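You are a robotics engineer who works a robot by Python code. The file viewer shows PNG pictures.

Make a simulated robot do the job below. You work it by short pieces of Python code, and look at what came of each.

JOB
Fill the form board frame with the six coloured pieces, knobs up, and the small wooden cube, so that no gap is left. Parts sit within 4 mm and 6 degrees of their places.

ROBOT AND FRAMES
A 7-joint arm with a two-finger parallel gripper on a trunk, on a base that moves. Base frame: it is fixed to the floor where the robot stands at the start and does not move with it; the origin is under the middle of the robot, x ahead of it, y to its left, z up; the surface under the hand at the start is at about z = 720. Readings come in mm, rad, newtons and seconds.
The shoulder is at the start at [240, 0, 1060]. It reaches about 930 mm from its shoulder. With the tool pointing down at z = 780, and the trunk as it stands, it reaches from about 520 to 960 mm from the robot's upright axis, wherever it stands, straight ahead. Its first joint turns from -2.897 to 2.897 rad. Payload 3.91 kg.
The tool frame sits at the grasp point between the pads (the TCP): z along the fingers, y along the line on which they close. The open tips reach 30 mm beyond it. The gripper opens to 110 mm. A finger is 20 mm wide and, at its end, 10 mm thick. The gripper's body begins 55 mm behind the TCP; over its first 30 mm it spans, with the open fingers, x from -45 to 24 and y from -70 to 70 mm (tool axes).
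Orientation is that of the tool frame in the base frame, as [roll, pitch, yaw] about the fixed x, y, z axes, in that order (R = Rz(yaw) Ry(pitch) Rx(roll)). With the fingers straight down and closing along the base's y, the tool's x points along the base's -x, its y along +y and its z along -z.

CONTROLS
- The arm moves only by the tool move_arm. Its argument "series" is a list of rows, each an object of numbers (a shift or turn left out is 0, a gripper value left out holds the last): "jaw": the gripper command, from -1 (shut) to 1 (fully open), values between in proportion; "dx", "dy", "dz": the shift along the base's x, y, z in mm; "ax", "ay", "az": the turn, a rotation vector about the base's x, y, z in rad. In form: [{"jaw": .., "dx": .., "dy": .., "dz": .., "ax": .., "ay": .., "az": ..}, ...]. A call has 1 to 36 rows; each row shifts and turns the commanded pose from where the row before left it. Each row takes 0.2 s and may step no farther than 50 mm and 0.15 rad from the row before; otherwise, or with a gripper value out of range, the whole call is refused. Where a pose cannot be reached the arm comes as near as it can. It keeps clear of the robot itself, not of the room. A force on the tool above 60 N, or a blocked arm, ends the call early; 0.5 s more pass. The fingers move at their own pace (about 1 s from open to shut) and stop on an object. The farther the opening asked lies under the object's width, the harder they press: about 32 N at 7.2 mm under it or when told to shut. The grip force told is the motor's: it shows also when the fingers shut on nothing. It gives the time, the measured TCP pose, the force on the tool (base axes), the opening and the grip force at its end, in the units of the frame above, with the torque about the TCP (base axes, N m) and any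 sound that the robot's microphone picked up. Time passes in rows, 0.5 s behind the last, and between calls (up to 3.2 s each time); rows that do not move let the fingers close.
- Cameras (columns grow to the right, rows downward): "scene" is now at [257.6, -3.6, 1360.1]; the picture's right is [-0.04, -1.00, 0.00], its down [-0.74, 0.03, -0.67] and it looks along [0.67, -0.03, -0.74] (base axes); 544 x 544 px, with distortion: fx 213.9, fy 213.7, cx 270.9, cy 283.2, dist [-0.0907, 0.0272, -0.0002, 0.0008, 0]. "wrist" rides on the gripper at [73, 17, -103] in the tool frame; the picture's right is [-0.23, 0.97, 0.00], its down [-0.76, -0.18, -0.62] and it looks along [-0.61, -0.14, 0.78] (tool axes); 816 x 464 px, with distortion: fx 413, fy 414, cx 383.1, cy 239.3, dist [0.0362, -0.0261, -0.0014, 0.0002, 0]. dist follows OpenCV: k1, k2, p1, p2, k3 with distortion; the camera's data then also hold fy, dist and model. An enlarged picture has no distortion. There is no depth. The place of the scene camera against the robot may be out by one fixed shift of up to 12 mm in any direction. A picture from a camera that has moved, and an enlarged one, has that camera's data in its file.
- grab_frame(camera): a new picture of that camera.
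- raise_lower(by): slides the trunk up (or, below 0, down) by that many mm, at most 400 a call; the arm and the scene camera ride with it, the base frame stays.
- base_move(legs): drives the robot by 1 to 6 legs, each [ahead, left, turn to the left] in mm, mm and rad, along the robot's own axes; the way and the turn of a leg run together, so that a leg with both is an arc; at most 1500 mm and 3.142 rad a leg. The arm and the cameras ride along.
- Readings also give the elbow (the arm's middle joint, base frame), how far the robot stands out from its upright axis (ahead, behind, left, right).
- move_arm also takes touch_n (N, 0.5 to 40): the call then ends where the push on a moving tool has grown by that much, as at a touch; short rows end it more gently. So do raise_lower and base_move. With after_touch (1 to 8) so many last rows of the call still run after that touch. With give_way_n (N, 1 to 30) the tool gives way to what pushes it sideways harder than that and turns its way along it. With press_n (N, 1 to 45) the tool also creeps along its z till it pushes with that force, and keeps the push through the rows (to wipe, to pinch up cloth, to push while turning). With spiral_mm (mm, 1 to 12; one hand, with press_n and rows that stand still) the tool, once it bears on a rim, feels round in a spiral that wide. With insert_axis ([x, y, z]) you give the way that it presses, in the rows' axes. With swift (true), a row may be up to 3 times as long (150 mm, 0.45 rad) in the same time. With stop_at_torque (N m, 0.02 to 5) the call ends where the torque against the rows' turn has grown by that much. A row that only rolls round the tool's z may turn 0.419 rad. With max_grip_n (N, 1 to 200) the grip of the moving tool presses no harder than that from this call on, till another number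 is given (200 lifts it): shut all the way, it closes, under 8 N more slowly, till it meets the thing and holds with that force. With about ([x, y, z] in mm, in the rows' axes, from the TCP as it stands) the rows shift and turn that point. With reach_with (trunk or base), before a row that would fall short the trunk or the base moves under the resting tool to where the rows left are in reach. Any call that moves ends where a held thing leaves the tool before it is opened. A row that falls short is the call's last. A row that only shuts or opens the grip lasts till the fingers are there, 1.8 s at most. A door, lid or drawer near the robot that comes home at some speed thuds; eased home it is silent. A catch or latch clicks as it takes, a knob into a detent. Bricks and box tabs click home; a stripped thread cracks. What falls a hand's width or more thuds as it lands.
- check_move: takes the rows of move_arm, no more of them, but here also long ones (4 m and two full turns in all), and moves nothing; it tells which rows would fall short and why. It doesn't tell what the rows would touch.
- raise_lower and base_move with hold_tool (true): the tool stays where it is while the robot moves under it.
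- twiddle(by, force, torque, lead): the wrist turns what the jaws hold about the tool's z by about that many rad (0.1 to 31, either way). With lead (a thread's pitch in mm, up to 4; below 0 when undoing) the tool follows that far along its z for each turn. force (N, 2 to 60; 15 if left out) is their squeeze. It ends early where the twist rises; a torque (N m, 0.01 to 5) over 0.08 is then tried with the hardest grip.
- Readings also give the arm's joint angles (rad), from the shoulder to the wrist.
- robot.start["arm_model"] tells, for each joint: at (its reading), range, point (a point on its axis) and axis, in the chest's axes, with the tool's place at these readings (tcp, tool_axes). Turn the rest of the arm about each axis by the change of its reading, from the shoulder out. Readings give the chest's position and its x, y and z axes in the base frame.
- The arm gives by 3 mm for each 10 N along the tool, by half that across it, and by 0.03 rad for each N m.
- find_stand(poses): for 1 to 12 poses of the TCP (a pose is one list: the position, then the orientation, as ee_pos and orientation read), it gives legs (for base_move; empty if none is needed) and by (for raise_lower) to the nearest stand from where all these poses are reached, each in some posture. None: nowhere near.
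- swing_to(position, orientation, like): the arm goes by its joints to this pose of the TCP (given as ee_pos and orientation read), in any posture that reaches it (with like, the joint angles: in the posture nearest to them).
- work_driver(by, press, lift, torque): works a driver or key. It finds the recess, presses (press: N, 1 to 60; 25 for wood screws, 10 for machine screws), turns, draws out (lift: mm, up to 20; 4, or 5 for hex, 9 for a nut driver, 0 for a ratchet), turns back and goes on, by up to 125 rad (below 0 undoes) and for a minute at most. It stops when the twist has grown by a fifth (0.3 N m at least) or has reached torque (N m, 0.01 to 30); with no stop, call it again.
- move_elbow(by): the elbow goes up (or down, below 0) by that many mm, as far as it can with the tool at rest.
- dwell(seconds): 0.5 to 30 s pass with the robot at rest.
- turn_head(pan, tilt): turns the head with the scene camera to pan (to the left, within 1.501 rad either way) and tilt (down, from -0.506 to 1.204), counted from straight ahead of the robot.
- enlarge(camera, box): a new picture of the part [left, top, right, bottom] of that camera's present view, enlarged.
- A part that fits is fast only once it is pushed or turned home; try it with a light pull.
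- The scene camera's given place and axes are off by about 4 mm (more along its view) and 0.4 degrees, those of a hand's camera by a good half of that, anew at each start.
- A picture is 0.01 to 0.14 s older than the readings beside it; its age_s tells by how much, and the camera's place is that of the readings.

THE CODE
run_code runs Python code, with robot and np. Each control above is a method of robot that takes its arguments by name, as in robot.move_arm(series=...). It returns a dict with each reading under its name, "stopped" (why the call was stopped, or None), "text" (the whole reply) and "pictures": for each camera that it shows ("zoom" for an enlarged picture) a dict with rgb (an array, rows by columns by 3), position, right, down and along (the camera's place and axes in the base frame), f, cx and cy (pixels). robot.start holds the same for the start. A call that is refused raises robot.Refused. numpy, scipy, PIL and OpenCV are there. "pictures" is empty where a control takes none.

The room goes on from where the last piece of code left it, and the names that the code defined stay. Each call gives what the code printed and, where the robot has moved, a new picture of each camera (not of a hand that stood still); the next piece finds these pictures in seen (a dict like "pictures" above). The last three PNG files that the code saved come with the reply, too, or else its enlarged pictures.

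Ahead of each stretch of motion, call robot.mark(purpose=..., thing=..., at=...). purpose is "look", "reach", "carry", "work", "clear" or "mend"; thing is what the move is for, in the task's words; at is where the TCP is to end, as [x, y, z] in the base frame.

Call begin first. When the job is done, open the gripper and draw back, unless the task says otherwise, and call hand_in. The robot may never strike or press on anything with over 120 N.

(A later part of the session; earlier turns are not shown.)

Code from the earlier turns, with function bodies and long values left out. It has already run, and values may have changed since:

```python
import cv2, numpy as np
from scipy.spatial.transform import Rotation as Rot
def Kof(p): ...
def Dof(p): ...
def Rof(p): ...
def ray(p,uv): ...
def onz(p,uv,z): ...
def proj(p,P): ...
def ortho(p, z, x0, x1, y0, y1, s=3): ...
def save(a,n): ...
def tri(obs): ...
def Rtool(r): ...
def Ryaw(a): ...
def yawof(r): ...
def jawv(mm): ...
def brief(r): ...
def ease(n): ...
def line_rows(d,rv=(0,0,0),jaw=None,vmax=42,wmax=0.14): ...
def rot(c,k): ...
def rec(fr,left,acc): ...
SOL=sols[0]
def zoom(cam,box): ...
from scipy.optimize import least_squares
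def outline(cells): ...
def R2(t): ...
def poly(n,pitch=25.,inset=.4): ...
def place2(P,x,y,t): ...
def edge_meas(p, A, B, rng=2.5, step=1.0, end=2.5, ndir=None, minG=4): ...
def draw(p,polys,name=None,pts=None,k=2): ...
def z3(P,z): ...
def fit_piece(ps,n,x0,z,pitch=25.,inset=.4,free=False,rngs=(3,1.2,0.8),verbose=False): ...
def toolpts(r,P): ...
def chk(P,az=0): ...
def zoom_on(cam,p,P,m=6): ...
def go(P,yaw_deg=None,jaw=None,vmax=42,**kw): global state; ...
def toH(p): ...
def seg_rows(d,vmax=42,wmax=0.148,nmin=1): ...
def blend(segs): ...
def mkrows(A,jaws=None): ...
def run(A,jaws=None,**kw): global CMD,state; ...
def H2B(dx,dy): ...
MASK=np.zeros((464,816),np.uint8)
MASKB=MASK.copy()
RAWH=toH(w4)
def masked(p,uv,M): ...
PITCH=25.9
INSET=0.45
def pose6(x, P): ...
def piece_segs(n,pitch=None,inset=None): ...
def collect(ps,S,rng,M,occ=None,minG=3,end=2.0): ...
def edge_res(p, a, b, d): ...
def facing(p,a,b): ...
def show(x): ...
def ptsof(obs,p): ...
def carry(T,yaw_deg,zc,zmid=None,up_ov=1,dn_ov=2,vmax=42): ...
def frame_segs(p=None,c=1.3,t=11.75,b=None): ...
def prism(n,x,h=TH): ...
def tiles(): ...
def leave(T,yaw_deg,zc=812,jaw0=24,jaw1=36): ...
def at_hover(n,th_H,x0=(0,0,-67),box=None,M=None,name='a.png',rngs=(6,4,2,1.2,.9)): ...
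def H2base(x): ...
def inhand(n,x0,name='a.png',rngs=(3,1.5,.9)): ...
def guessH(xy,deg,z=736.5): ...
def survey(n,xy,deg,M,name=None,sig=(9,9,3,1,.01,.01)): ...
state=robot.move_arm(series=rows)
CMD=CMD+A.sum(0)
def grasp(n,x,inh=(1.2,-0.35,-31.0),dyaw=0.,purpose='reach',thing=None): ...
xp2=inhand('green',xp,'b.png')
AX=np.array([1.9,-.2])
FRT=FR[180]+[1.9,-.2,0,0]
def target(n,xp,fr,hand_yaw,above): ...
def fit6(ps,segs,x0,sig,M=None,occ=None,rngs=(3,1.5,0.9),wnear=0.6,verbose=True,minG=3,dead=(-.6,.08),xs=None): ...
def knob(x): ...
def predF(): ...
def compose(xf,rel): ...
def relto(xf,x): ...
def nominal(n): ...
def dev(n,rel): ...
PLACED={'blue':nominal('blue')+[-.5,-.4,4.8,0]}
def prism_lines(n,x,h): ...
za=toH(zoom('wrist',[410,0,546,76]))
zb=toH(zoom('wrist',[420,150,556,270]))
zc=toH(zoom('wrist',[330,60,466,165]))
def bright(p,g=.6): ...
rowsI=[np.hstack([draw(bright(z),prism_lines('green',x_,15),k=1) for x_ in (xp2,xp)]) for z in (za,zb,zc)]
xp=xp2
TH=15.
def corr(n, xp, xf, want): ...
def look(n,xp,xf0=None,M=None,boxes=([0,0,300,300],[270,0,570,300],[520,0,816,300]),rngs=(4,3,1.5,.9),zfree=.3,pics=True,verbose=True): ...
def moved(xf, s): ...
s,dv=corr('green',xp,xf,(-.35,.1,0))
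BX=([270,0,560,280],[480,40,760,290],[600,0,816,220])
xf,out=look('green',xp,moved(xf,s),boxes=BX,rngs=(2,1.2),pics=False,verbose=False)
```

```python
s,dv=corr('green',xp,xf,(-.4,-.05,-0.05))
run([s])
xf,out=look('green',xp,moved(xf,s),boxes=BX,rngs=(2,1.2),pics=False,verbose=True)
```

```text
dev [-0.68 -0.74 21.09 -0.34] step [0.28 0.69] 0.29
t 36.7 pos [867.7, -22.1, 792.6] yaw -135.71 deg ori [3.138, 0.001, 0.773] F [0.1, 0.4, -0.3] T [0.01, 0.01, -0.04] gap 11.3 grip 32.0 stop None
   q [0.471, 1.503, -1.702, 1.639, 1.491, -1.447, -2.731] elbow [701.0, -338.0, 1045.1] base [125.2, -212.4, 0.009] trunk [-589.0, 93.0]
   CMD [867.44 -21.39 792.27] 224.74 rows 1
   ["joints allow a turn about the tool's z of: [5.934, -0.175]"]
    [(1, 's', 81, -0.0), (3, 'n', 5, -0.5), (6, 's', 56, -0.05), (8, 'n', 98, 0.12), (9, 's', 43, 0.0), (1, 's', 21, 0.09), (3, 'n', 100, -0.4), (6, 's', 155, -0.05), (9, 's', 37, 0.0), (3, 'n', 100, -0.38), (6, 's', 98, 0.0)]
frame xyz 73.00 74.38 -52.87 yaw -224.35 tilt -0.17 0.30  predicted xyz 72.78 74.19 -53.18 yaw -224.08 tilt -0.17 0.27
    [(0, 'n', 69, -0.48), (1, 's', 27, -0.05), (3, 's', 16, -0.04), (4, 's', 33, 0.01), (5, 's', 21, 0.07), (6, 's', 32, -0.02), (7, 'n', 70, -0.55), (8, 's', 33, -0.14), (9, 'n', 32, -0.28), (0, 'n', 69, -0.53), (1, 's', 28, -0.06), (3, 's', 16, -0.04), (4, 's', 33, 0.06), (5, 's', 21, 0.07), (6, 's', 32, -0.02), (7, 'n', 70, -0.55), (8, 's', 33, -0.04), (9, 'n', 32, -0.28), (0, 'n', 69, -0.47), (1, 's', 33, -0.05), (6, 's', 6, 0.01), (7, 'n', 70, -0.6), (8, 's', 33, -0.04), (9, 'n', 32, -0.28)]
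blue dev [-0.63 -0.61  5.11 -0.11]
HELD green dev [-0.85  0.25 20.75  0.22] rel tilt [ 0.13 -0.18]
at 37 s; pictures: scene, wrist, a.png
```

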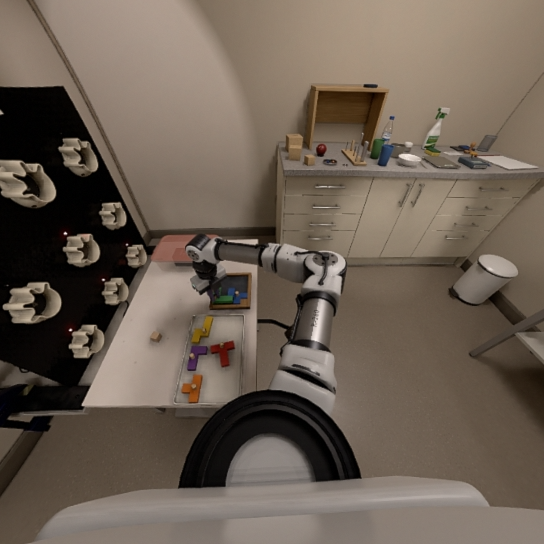

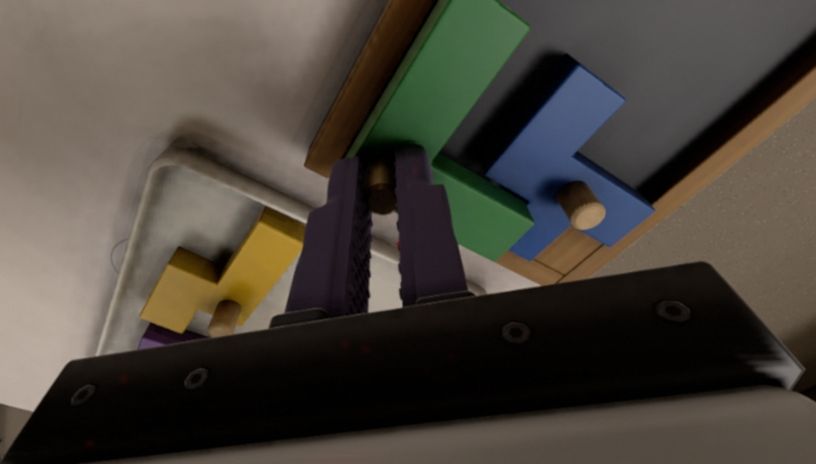

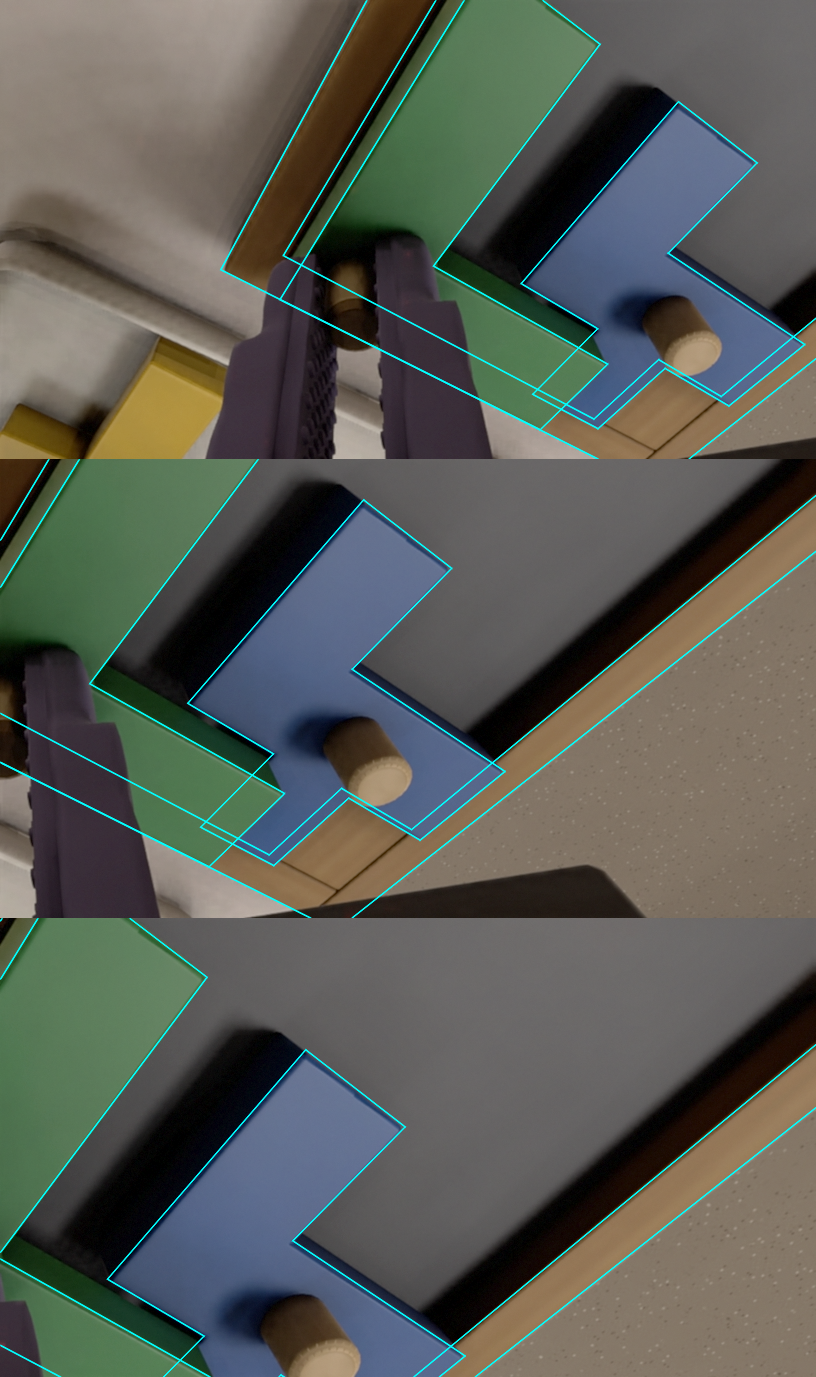

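```python
def lower(n,xp,xf,lat=(0,0),floor=5.1,extra=1.2,touch=5,first=(1,1.2,1.5,1.5)):
    global CMD
    h=dev(n,relto(xf,xp))[2]-floor
    zs=list(first); rest=h-sum(zs)-2.5; k=int(np.ceil(rest/2.2)); zs+=[rest/k]*k+[1.3,1.2,extra/2,extra/2]
    A=np.array([[0,0,-z,0] for z in zs]); A[0,:2]=np.array(lat)*.5; A[1,:2]=np.array(lat)*.5
    c0=CMD.copy(); run(A,touch_n=touch)
    if state['stopped']:
        import re; m=re.search(r'row (\d+)',state['stopped']); k=int(m.group(1)); CMD=c0+A[:k].sum(0); print('stop row',k,'of',len(A),'depth',A[:k,2].sum(),'expected',-h)
        s=CMD-c0; s[2]=max(s[2]+1,-h)
    else: s=CMD-c0; s[2]=-h
    return moved(xf,s),c0
xf_h=xf.copy()
xf0,c0=lower('green',xp,xf,lat=(.4,-.1))
xf,out=look('green',xp,xf0,boxes=BX,rngs=(3,2,1.2),pics=False,verbose=False)
```

```text
t 39.3 pos [868.6, -24.1, 776.7] yaw -135.71 deg ori [3.138, 0.001, 0.773] F [0.5, -0.5, -0.3] T [0.01, -0.04, 0.01] gap 11.3 grip 32.3 stop None
   q [0.469, 1.478, -1.719, 1.627, 1.466, -1.431, -2.735] elbow [697.1, -339.7, 1037.3] base [125.2, -212.4, 0.009] trunk [-589.0, 93.0]
   CMD [867.84 -21.49 775.42] 224.74 rows 12
   ["joints allow a turn about the tool's z of: [5.934, -0.175]"]
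frame xyz 72.49 73.43 -35.92 yaw -224.25 tilt -0.07 0.22  predicted xyz 73.22 74.03 -37.22 yaw -224.35 tilt -0.17 0.30
blue dev [-0.6  -1.33  4.52 -0.46]
HELD green dev [-0.4  -0.9   4.03  0.12] rel tilt [ 0.02 -0.1 ]
at 39 s; pictures: scene, wrist, a.png
```

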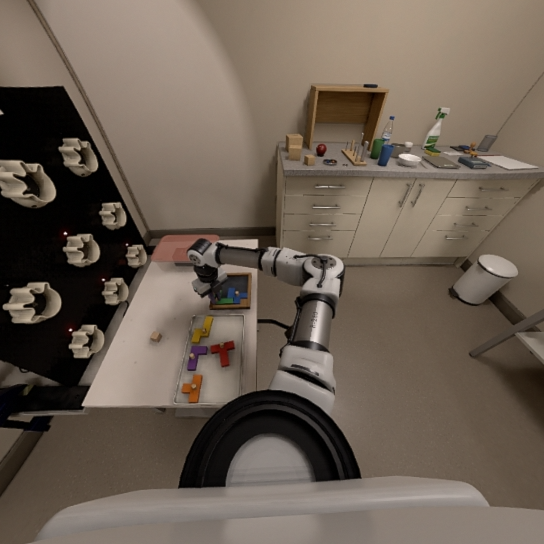

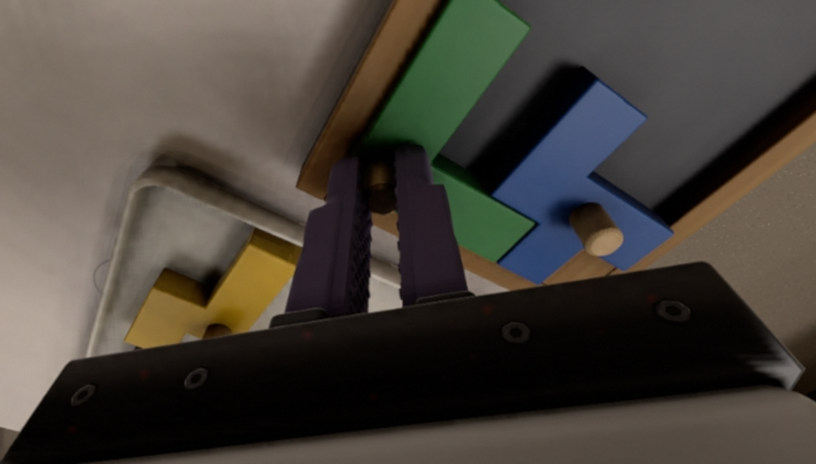

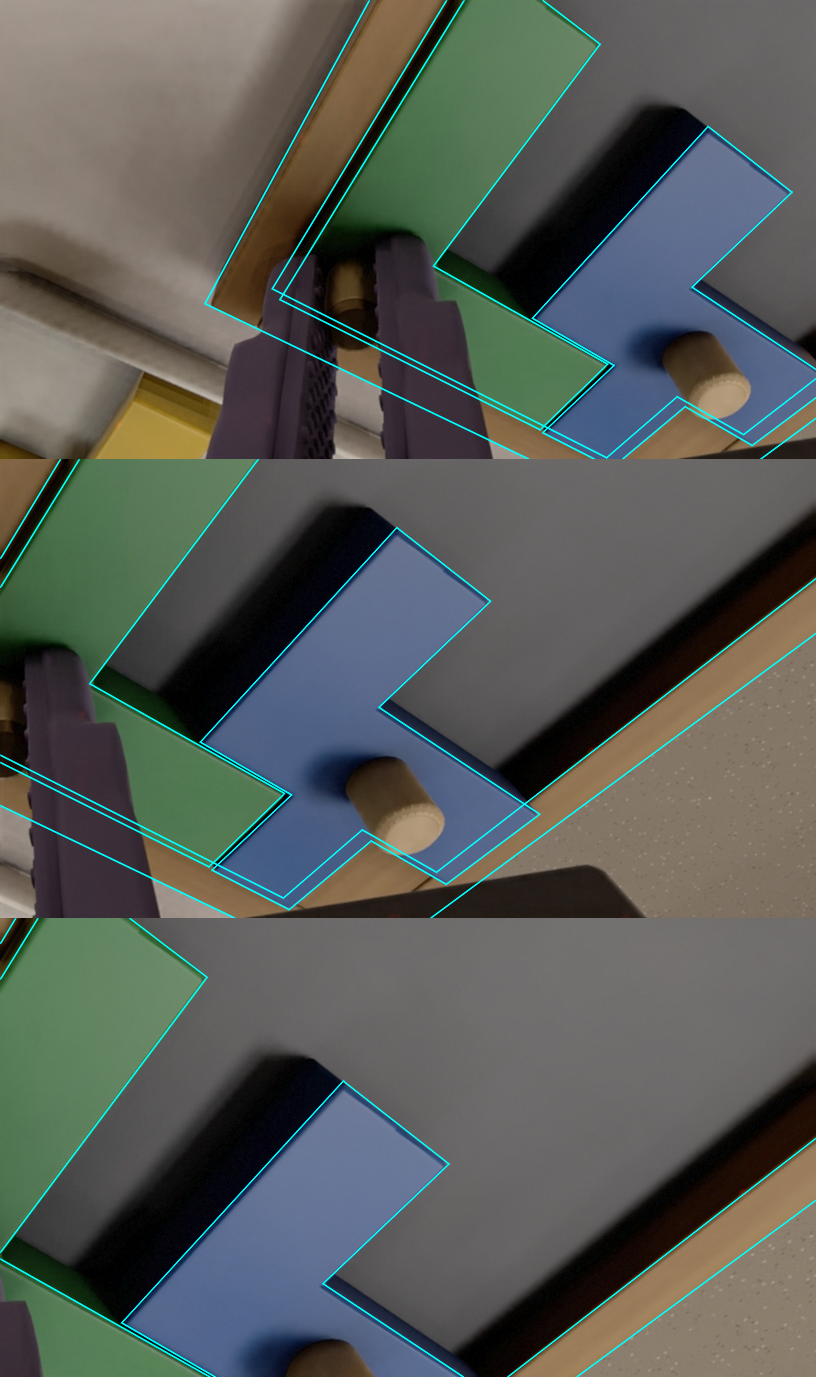

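```python
def board_fit(Hs,xf0,n,xp,M=None,names=None,rngs=(2,1.2,.8),verbose=True):
    M=MASK if M is None else M
    occ0=prism(n,xp,TH if n!='cube' else 25) if n else []
    FS=frame_segs(); SF=pose6(xf0,FS.reshape(-1,3)).reshape(-1,2,3)
    segs=[FS[i] for i in range(len(FS)) if not (i>=6 and facing(Hs[0],*SF[i]))]
    for m in (PLACED if names is None else names):
        r=PLACED[m]; segs+=list(pose6(np.r_[r,0,0],piece_segs(m).reshape(-1,3)).reshape(-1,2,3))
    occ=occ0+sum([knob(compose(xf0,r)) for r in PLACED.values()],[])
    return fit6(Hs,np.array(segs),np.r_[xf0[:4],0,0],[9,9,9,1,.006,.006],M,occ,rngs=rngs,verbose=verbose,xs=xf0)
PLACED['blue']=nominal('blue')+[-.55,-.45,5.15,np.radians(-.1)]
Hs=[toH(zoom('wrist',b)) for b in ([270,0,560,280],[480,40,760,290],[600,0,816,220])]
xf,S,o=board_fit(Hs,xf0,'green',xp); print(show(xf),dev('green',relto(xf,xp)))
draw(bright(Hs[0],.75),list(S)+list(pose6(xp,piece_segs('green').reshape(-1,3)).reshape(-1,2,3)),'a.png',ptsof(o,Hs[0]))
save(bright(zoom('wrist',[440,160,576,290]))['rgb'],'b.png')
```

```text
[(4, 'n', 9, -0.58), (6, 's', 8, 0.01), (8, 's', 25, 0.5), (9, 'n', 62, -0.55), (11, 'n', 33, -0.37), (12, 's', 21, -0.02), (13, 's', 27, -0.19), (14, 's', 15, -0.07), (15, 's', 24, 0.02), (16, 'n', 59, -0.34), (17, 's', 33, -0.03), (18, 'n', 32, -0.08), (3, 'n', 88, -0.2), (4, 'n', 9, -0.63), (6, 's', 104, 0.0), (8, 's', 28, 0.46), (9, 'n', 63, -0.6), (11, 'n', 33, -0.47), (12, 's', 29, -0.02), (13, 's', 31, -0.14), (14, 's', 16, -0.07), (15, 's', 31, 0.05), (16, 'n', 70, -0.35), (17, 's', 33, -0.03), (18, 'n', 32, -0.08), (3, 'n', 80, -0.2), (6, 's', 61, 0.0), (9, 'n', 63, -0.6), (16, 'n', 50, -0.39), (17, 's', 33, 0.02), (18, 'n', 32, -0.08)]
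xyz 74.36 74.37 -37.69 yaw -224.35 tilt -0.01 0.14 [0.11 1.07 5.96 0.21]
at 39 s; pictures: a.png, b.png
```

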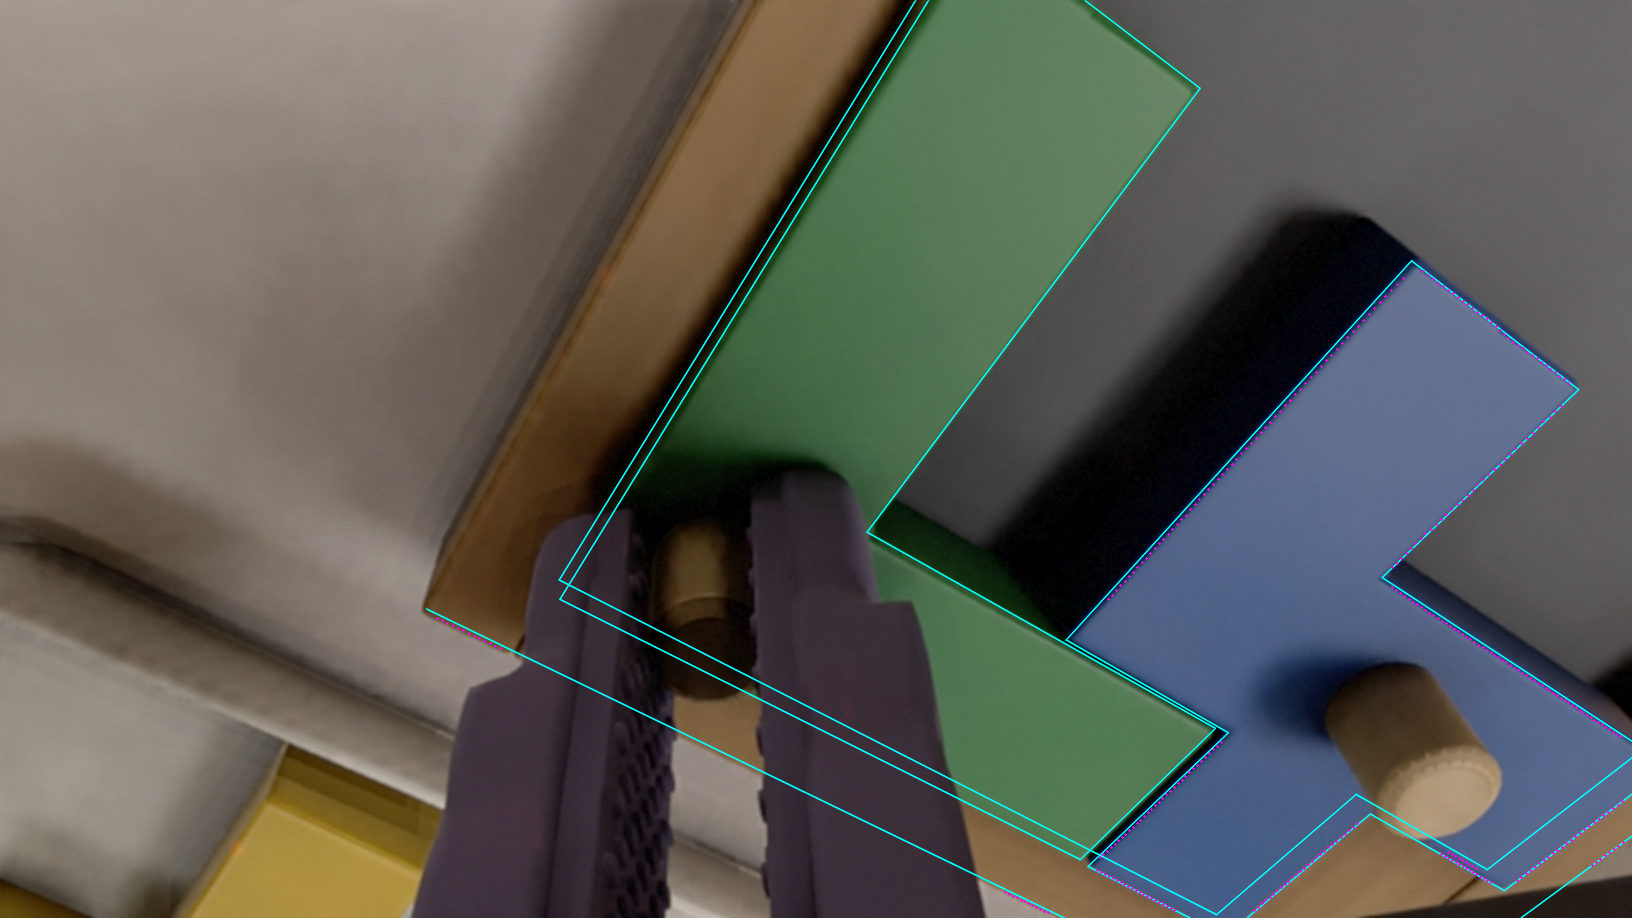

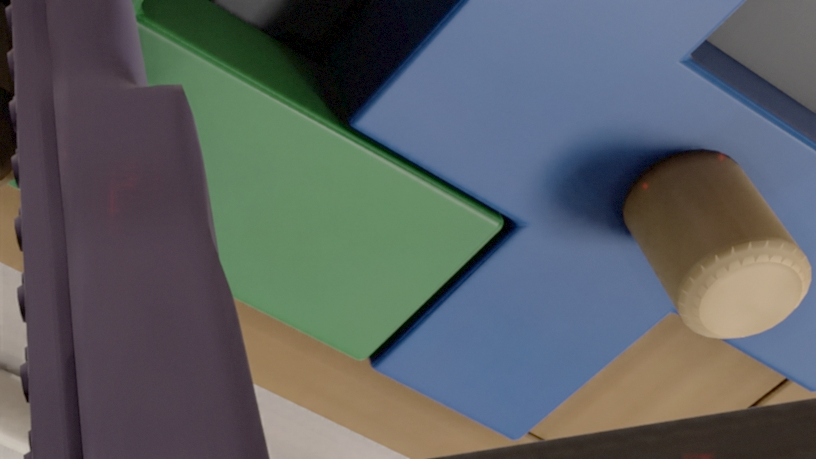

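```python
PLACED['green']=nominal('green')+[-.3,.3,5.15,np.radians(.15)]
def release_and_go(n,nxt,T,yaw,seat=0.8,zc=812,jaw1=36,jaw0=24,thing=None):
    A0=np.array([[0,0,-seat,0],[0,0,0,0]]) if seat else np.zeros((1,4))
    robot.mark(purpose='clear',thing=n,at=(CMD[:3]+[0,0,35]).tolist())
    global state
    run(A0,{len(A0)-1:jaw0})
    A=carry(T,yaw,zc,up_ov=1,dn_ov=3)
    c=robot.check_move(series=mkrows(A))['text']; print(len(A),c)
    if c.startswith('every'):
        robot.mark(purpose='reach',thing=nxt,at=[float(t) for t in T]); run(A,{3:jaw1})
release_and_go('green piece','purple piece',[652,25,803],225.3)
xg,hg=at_hover('purple',np.radians(135),(1.9,-.3,-66.5))
```

```text
t 40.2 pos [868.8, -22.8, 775.3] yaw -135.82 deg ori [3.14, 0.0, 0.771] F [1.1, -1.5, 2.3] T [0.01, 0.03, 0.02] gap 24.6 grip 0.0 stop None
   q [0.469, 1.477, -1.717, 1.623, 1.466, -1.431, -2.738] elbow [698.6, -338.9, 1034.3] base [125.2, -212.4, 0.009] trunk [-589.0, 93.0]
   CMD [867.84 -21.49 774.62] 224.74 rows 2
   ["joints allow a turn about the tool's z of: [5.934, -0.175]"]
8 every row is in reach
t 42.3 pos [651.4, 26.2, 800.8] yaw -135.20 deg ori [3.134, -0.004, 0.782] F [-0.9, 0.1, 0.1] T [0.01, -0.01, 0.02] gap 36.3 grip 0.1 stop None
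   q [0.445, 1.501, -1.712, 2.244, 1.419, -1.508, -2.105] elbow [704.5, -329.6, 1035.5] base [125.2, -212.4, 0.009] trunk [-581.0, 101.0]
   CMD [652.  25. 803.] 225.30 rows 8
   ["joints allow a turn about the tool's z of: [5.236, -0.873]"]
    [(0, 's', 70, -0.0), (1, 's', 8, -0.15), (2, 's', 32, -0.0), (3, 'n', 69, -0.33), (4, 'n', 91, 0.03), (5, 's', 14, 0.04)]
purple xyz 3.68 0.42 -64.49 yaw 135.55 tilt -0.02 -0.01
at 42 s; pictures: scene, wrist, a.png
```

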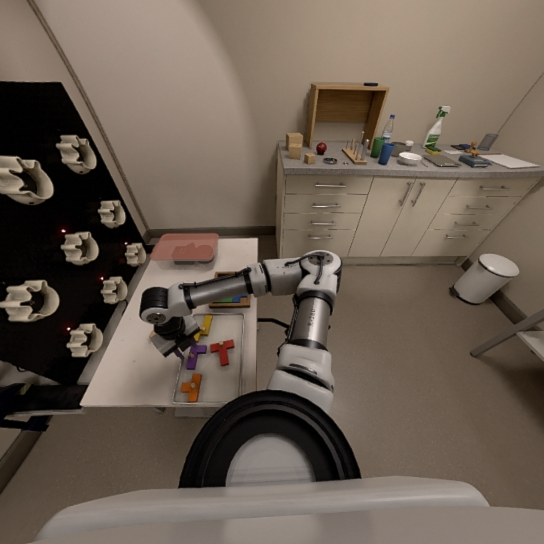

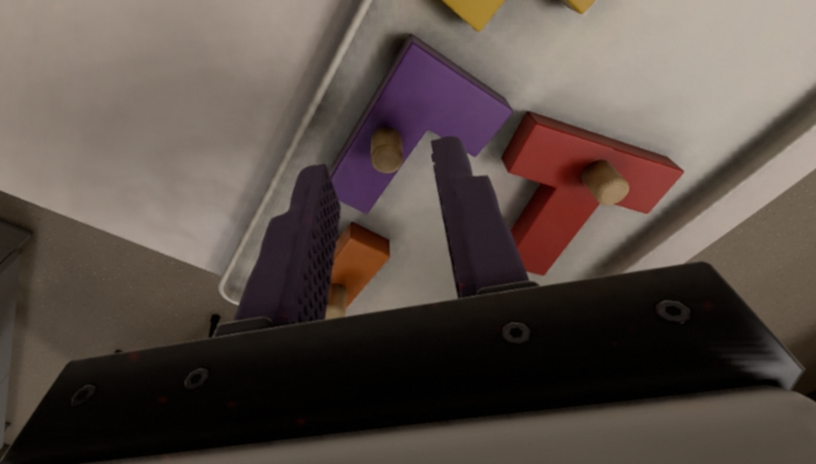

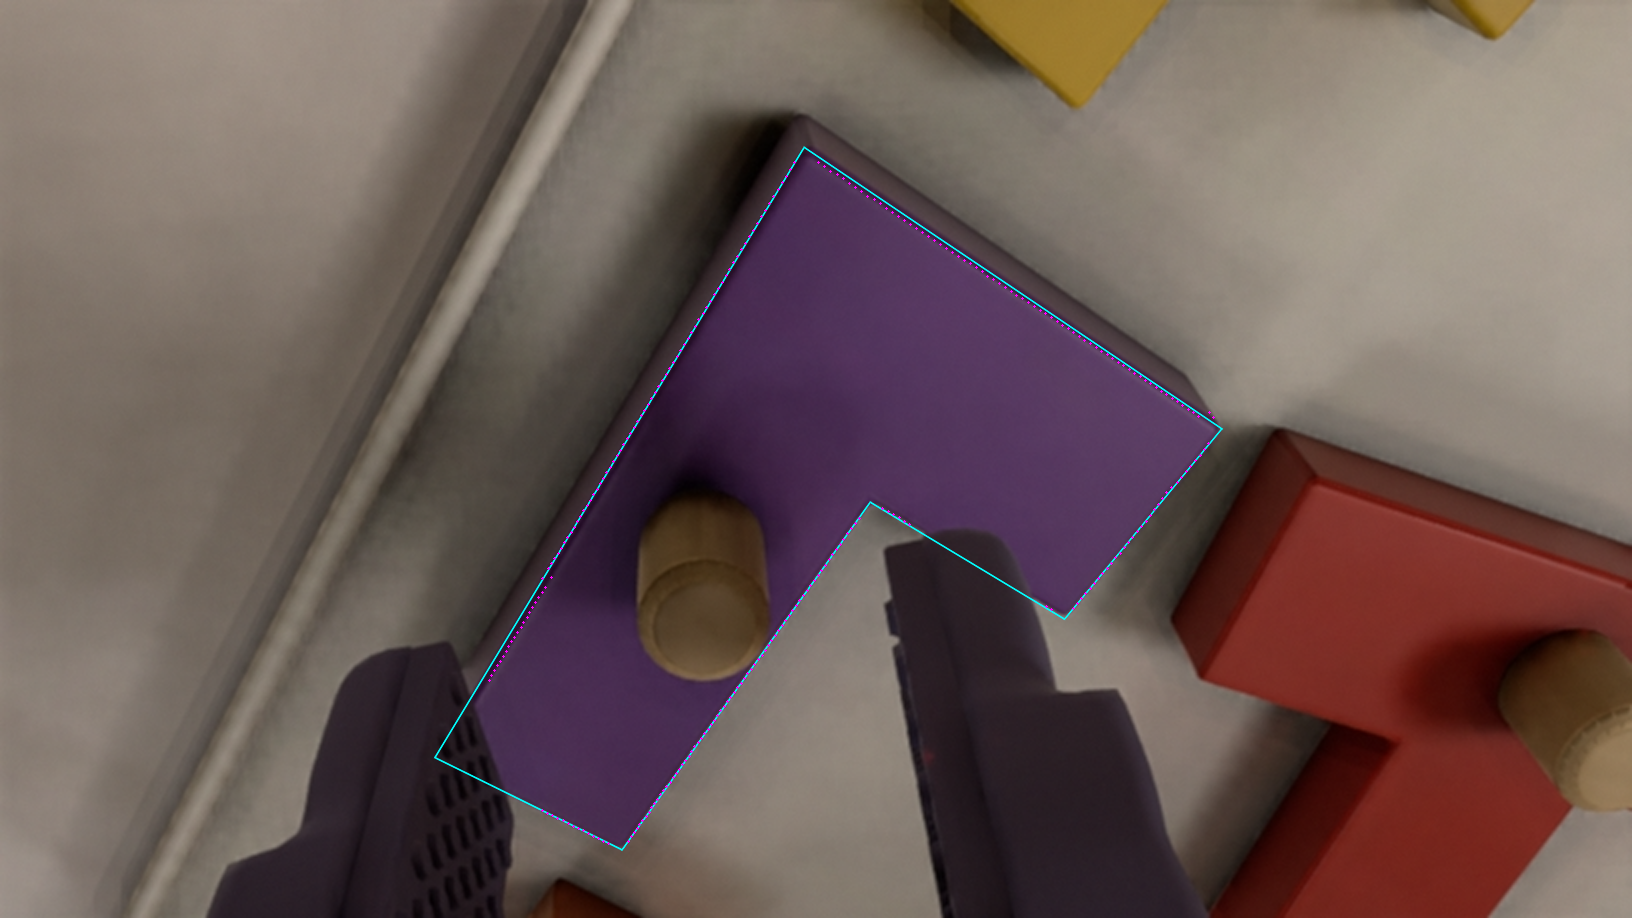

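```python
def inhand(n,x0,name='a.png',rngs=(3,1.5,.9),th=15.0):
    x0=np.array(x0,float); x0[1]=-.35
    P=pose6(x0,z3(poly(n,PITCH,INSET),0))
    h=toH(zoom_on('wrist',RAWH,np.vstack([P,P-[0,0,15]]),m=15))
    x,S,o=fit6([h],piece_segs(n),x0,[9,.15,3,1,.004,.004],MASK,rngs=rngs); print(n,'in hand',show(x))
    if name: draw(bright(h,.75),prism_lines(n,x,th),name,ptsof(o,h))
    global LASTH; LASTH=h
    return x
xp=grasp('purple',xg,inh=(1.5,-.35,-33))
```

```text
t 43.7 pos [649.1, 23.4, 770.2] yaw -134.74 deg ori [3.136, -0.004, 0.79] F [0.0, 0.0, -0.4] T [-0.02, 0.0, 0.02] gap 11.6 grip 32.3 stop None
   q [0.445, 1.477, -1.791, 2.232, 1.353, -1.463, -2.11] elbow [702.3, -329.6, 1022.1] base [125.2, -212.4, 0.009] trunk [-581.0, 101.0]
   CMD [651.01  22.91 771.51] 225.30 rows 3
   ["joints allow a turn about the tool's z of: [5.236, -0.873]"]
    [(1, 's', 32, 0.0), (2, 's', 32, 0.0), (3, 'n', 69, -0.55), (4, 'n', 51, 0.1)]
purple in hand xyz 0.67 -0.42 -32.88 yaw 134.99 tilt 0.01 0.00
at 44 s; pictures: scene, wrist, a.png
```

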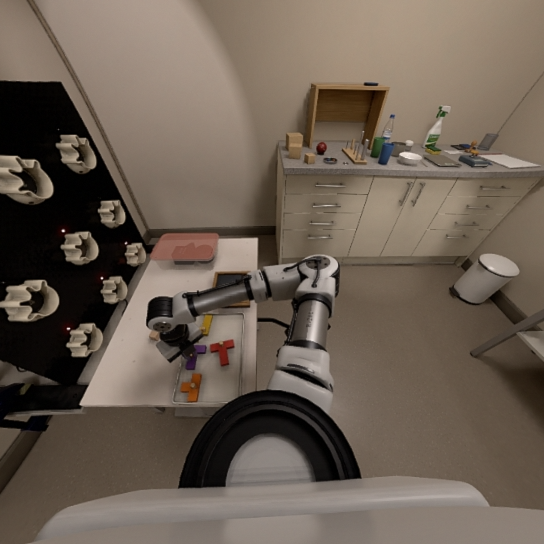

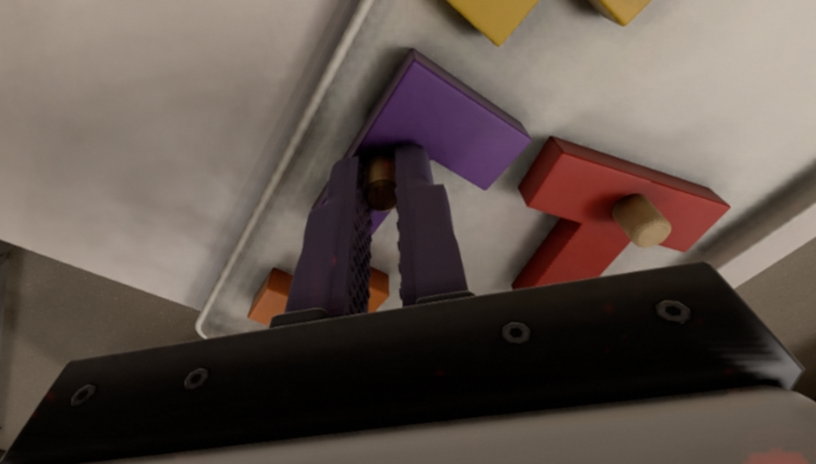

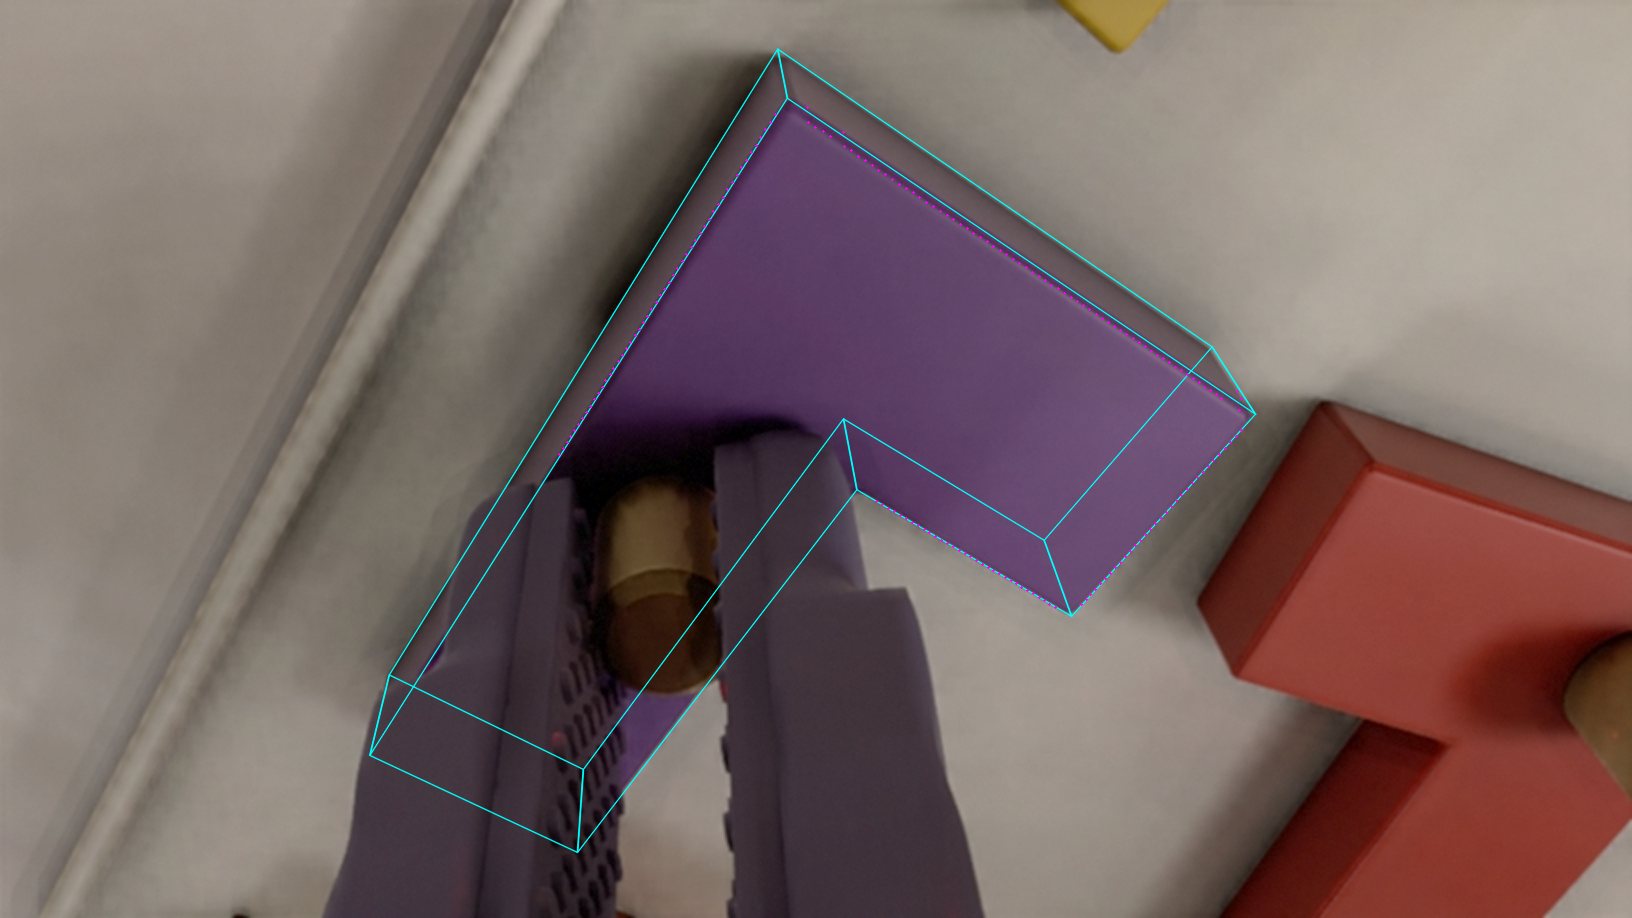

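```python
MASK=MASKB.copy()
cv2.fillPoly(MASK,[np.array([(331,157),(361,152),(366,175),(373,225),(372,315),(268,325),(268,308),(284,305),(306,208),(324,201)]),
 np.array([(392,144),(414,141),(427,145),(437,182),(448,184),(469,292),(476,300),(398,310),(395,215)]),
 np.array([(360,152),(396,152),(398,205),(385,219),(366,212)])],1)
def refit(n,h,x0,name='a.png',th=14.6,rngs=(1.0,.7)):
    T=piece_segs(n); S0=pose6(x0,T.reshape(-1,3)).reshape(-1,2,3); segs=list(T)
    for s,s0 in zip(T,S0):
        if facing(h,*s0):
            d=s0[1]-s0[0]; nn=np.cross(d,[0,0,1.]); nn/=np.linalg.norm(nn)
            if nn@(h['position']-s0[0])>22: segs.append((s-[0,0,th])[::-1])   # lower edge, a silhouette
    x0=np.array(x0); x0[1]=-.35; x0[4:]=0
    x,S,o=fit6([h],np.array(segs),x0,[9,.15,3,1,.004,.004],MASK,rngs=rngs,wnear=.4); print(n,'refit',show(x))
    if name: draw(bright(h,.75),prism_lines(n,x,th),name,ptsof(o,h))
    return x
xp=refit('purple',LASTH,xp)
T,yw=target('purple',xp,FRT,45,4); T[0]+=1.0; print(T,yw)
A=carry(T,yw,817,dn_ov=1)
c=robot.check_move(series=mkrows(A))['text']; print(len(A),c)
if c.startswith('every') and abs(xp[2]+33)<1.5:
    robot.mark(purpose='carry',thing='purple piece',at=T); run(A)
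```

```text
[(0, 's', 14, 0.03), (1, 's', 33, -0.0), (2, 's', 32, -0.0), (3, 'n', 69, -0.35), (4, 'n', 52, 0.25), (6, 's', 69, 0.0), (7, 's', 84, -0.0)]
purple refit xyz 0.76 -0.38 -33.30 yaw 134.63 tilt -0.02 0.00
[947.8330835207491, -125.208346509206, 794.7444741864241] 45.37716157069161
28 every row is in reach
t 49.7 pos [950.5, -125.3, 794.0] yaw 45.01 deg ori [3.134, 0.001, -2.356] F [0.4, 0.3, 0.8] T [0.02, 0.02, 0.0] gap 11.6 grip 31.6 stop None
   q [0.576, 1.436, -1.583, 1.403, 1.447, -1.536, 0.052] elbow [685.5, -369.4, 1015.8] base [125.2, -212.4, 0.009] trunk [-581.0, 101.0]
   CMD [ 947.83 -125.21  794.74] 45.38 rows 28
   ["joints allow a turn about the tool's z of: [2.967, -2.967]"]
at 50 s; pictures: scene, wrist, a.png
```

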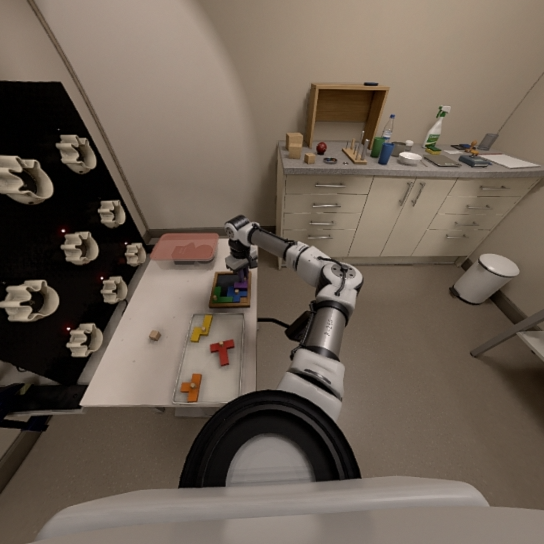

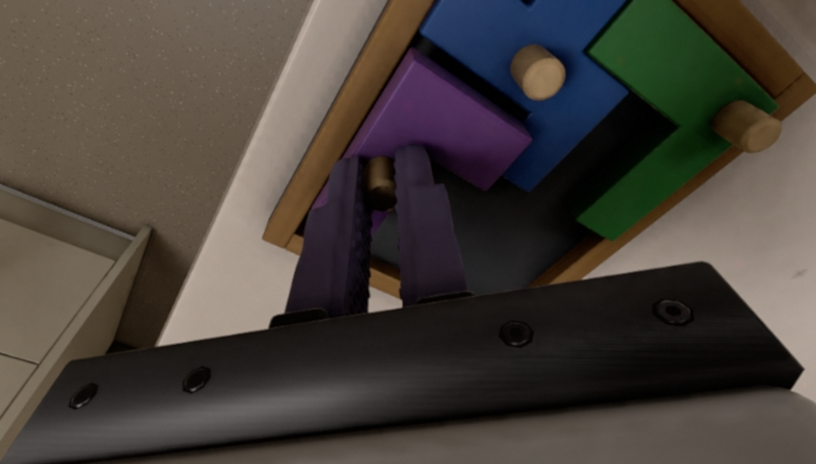

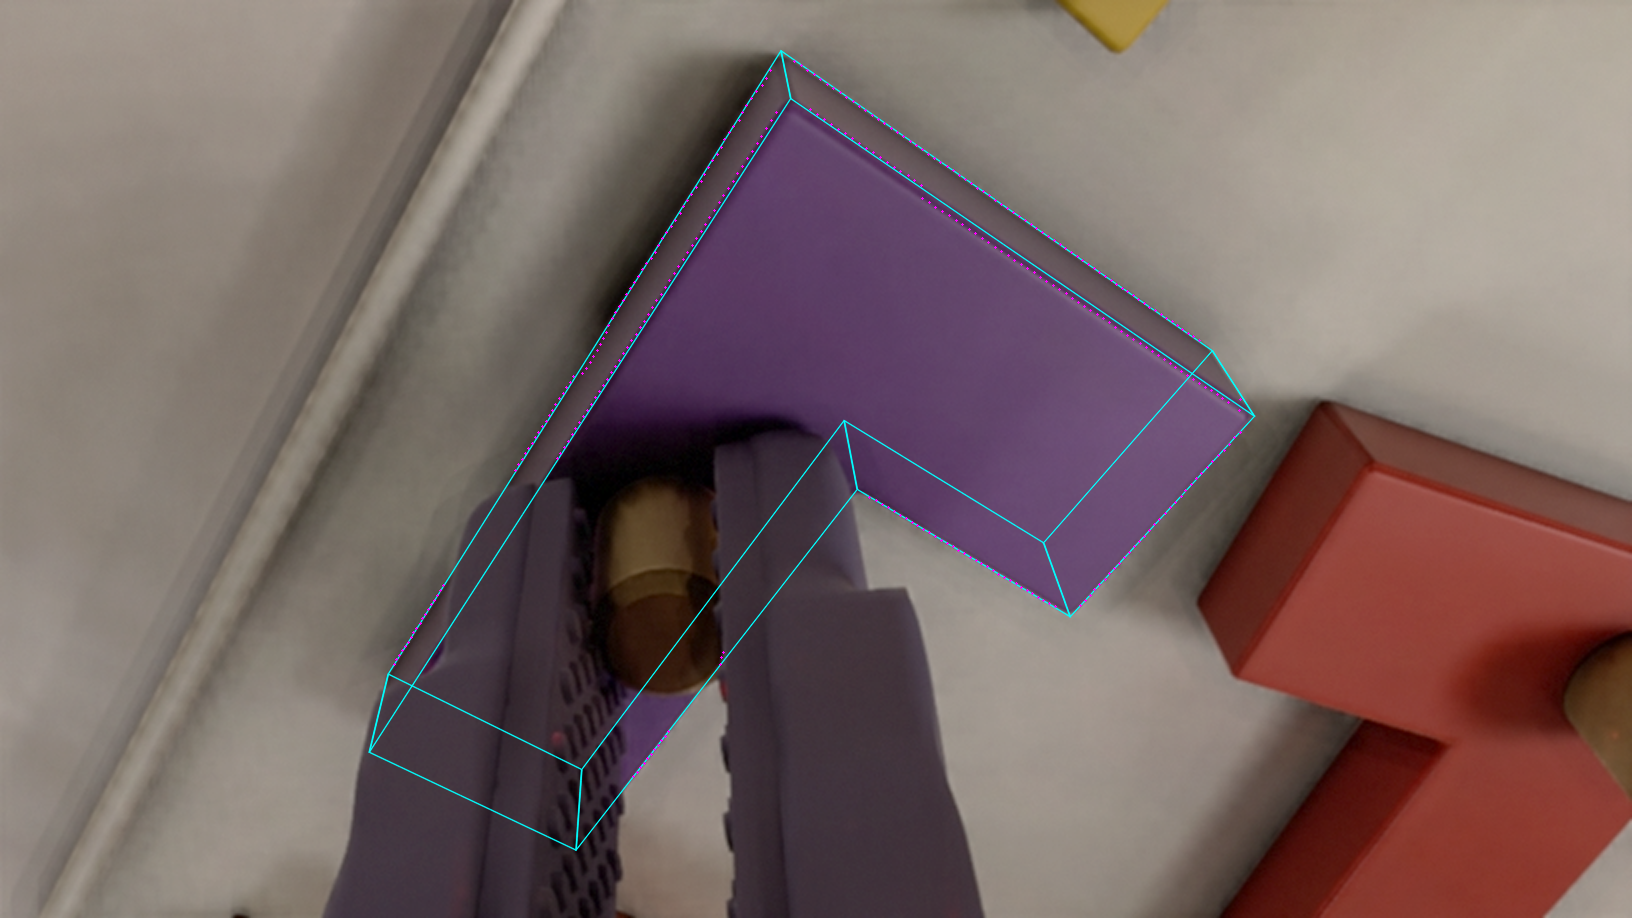

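```python
def look(n,xp,xf0=None,M=None,boxes=([0,0,300,300],[270,0,570,300],[520,0,816,300]),rngs=(4,3,1.5,.9),zfree=.3,pics=True,verbose=True):
    M=MASK if M is None else M
    Hs=[toH(zoom('wrist',b)) for b in boxes]; global LASTHS; LASTHS=Hs
    xf0=predF() if xf0 is None else xf0
    occ0=prism(n,xp,TH if n!='cube' else 25) if n else []
    xf=xf0.copy()
    FS=frame_segs(); SF=pose6(xf0,FS.reshape(-1,3)).reshape(-1,2,3)
    FS=np.array([FS[i] for i in range(len(FS)) if not (i>=6 and facing(Hs[0],*SF[i]))])
    for it,rg in enumerate((rngs,(1.2,.8))):
        occ=occ0+sum([prism(m,compose(xf,r),5)+knob(compose(xf,r)) for m,r in PLACED.items()],[])
        xf,Sf,of=fit6(Hs,FS,np.r_[xf[:4],0,0],[9,9,2,1,.006,.006],M,occ,rngs=rg,dead=(-.4,.1),verbose=verbose and it==1,xs=xf)
    print('frame',show(xf),' predicted',show(xf0))
    SS=list(Sf); ob=list(of); out={}
    for m,r in PLACED.items():
        x0=compose(xf,r)
        occ=occ0+sum([knob(compose(xf,r2)) for r2 in PLACED.values()],[])
        try: x,S,o=fit6(Hs,piece_segs(m),x0,[1,1,zfree,.02,.001,.001],M,occ,rngs=(1.0,.7),verbose=verbose)
        except Exception as e: print(m,'not seen'); continue
        out[m]=relto(xf,x); print(m,'dev',dev(m,out[m])); SS+=list(S); ob+=o
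    if n:
        print('HELD',n,'dev',dev(n,relto(xf,xp)),'rel tilt',np.degrees(xp[4:]-xf[4:]))
        SS+=list(pose6(xp,piece_segs(n).reshape(-1,3)).reshape(-1,2,3))
    if pics:
        for k,h in enumerate(Hs[:3]): draw(bright(h,.75),SS,'abc'[k]+'.png',ptsof(ob,h))
    else: save(np.vstack([draw(bright(h,.75),SS,None,None,k=1) for h in Hs]),'a.png')
    return xf,out
BX=([250,0,570,300],[480,0,816,290])
xf,out=look('purple',xp,boxes=BX)
```

```text
[(1, 'n', 46, 0.1), (2, 'n', 23, 0.01), (3, 's', 73, 0.02), (6, 's', 47, 0.01), (7, 's', 72, -0.0), (1, 'n', 46, 0.1), (2, 'n', 21, 0.05), (3, 's', 54, 0.02), (7, 's', 136, -0.0), (8, 's', 78, -0.0)]
frame xyz -55.86 57.43 -55.07 yaw -44.82 tilt -0.21 0.23  predicted xyz -54.53 55.63 -56.80 yaw -45.37 tilt 0.00 0.00
    [(0, 's', 69, 0.06), (1, 's', 33, -0.07), (2, 's', 23, -0.21), (6, 'n', 13, 0.15), (7, 's', 70, -0.21), (8, 'n', 4, -0.14), (9, 's', 19, 0.05), (0, 's', 69, 0.02), (1, 's', 33, -0.06), (2, 's', 24, -0.22), (6, 'n', 13, 0.13), (7, 's', 70, -0.25), (8, 'n', 4, -0.14), (9, 's', 19, 0.07)]
blue dev [-0.07 -0.46  5.3  -0.89]
    [(0, 'n', 68, -0.32), (1, 'n', 69, -0.06), (2, 's', 32, 0.05), (3, 's', 45, 0.01), (5, 'n', 23, -0.28), (0, 'n', 70, -0.34), (1, 'n', 70, -0.06), (2, 's', 32, 0.05), (3, 's', 83, 0.0), (4, 's', 92, 0.02), (5, 'n', 24, -0.28)]
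green dev [ 0.28  0.32  5.42 -0.09]
HELD purple dev [ 3.2  -1.21 21.78 -0.54] rel tilt [ 0.19 -0.23]
at 50 s; pictures: a.png, b.png
```

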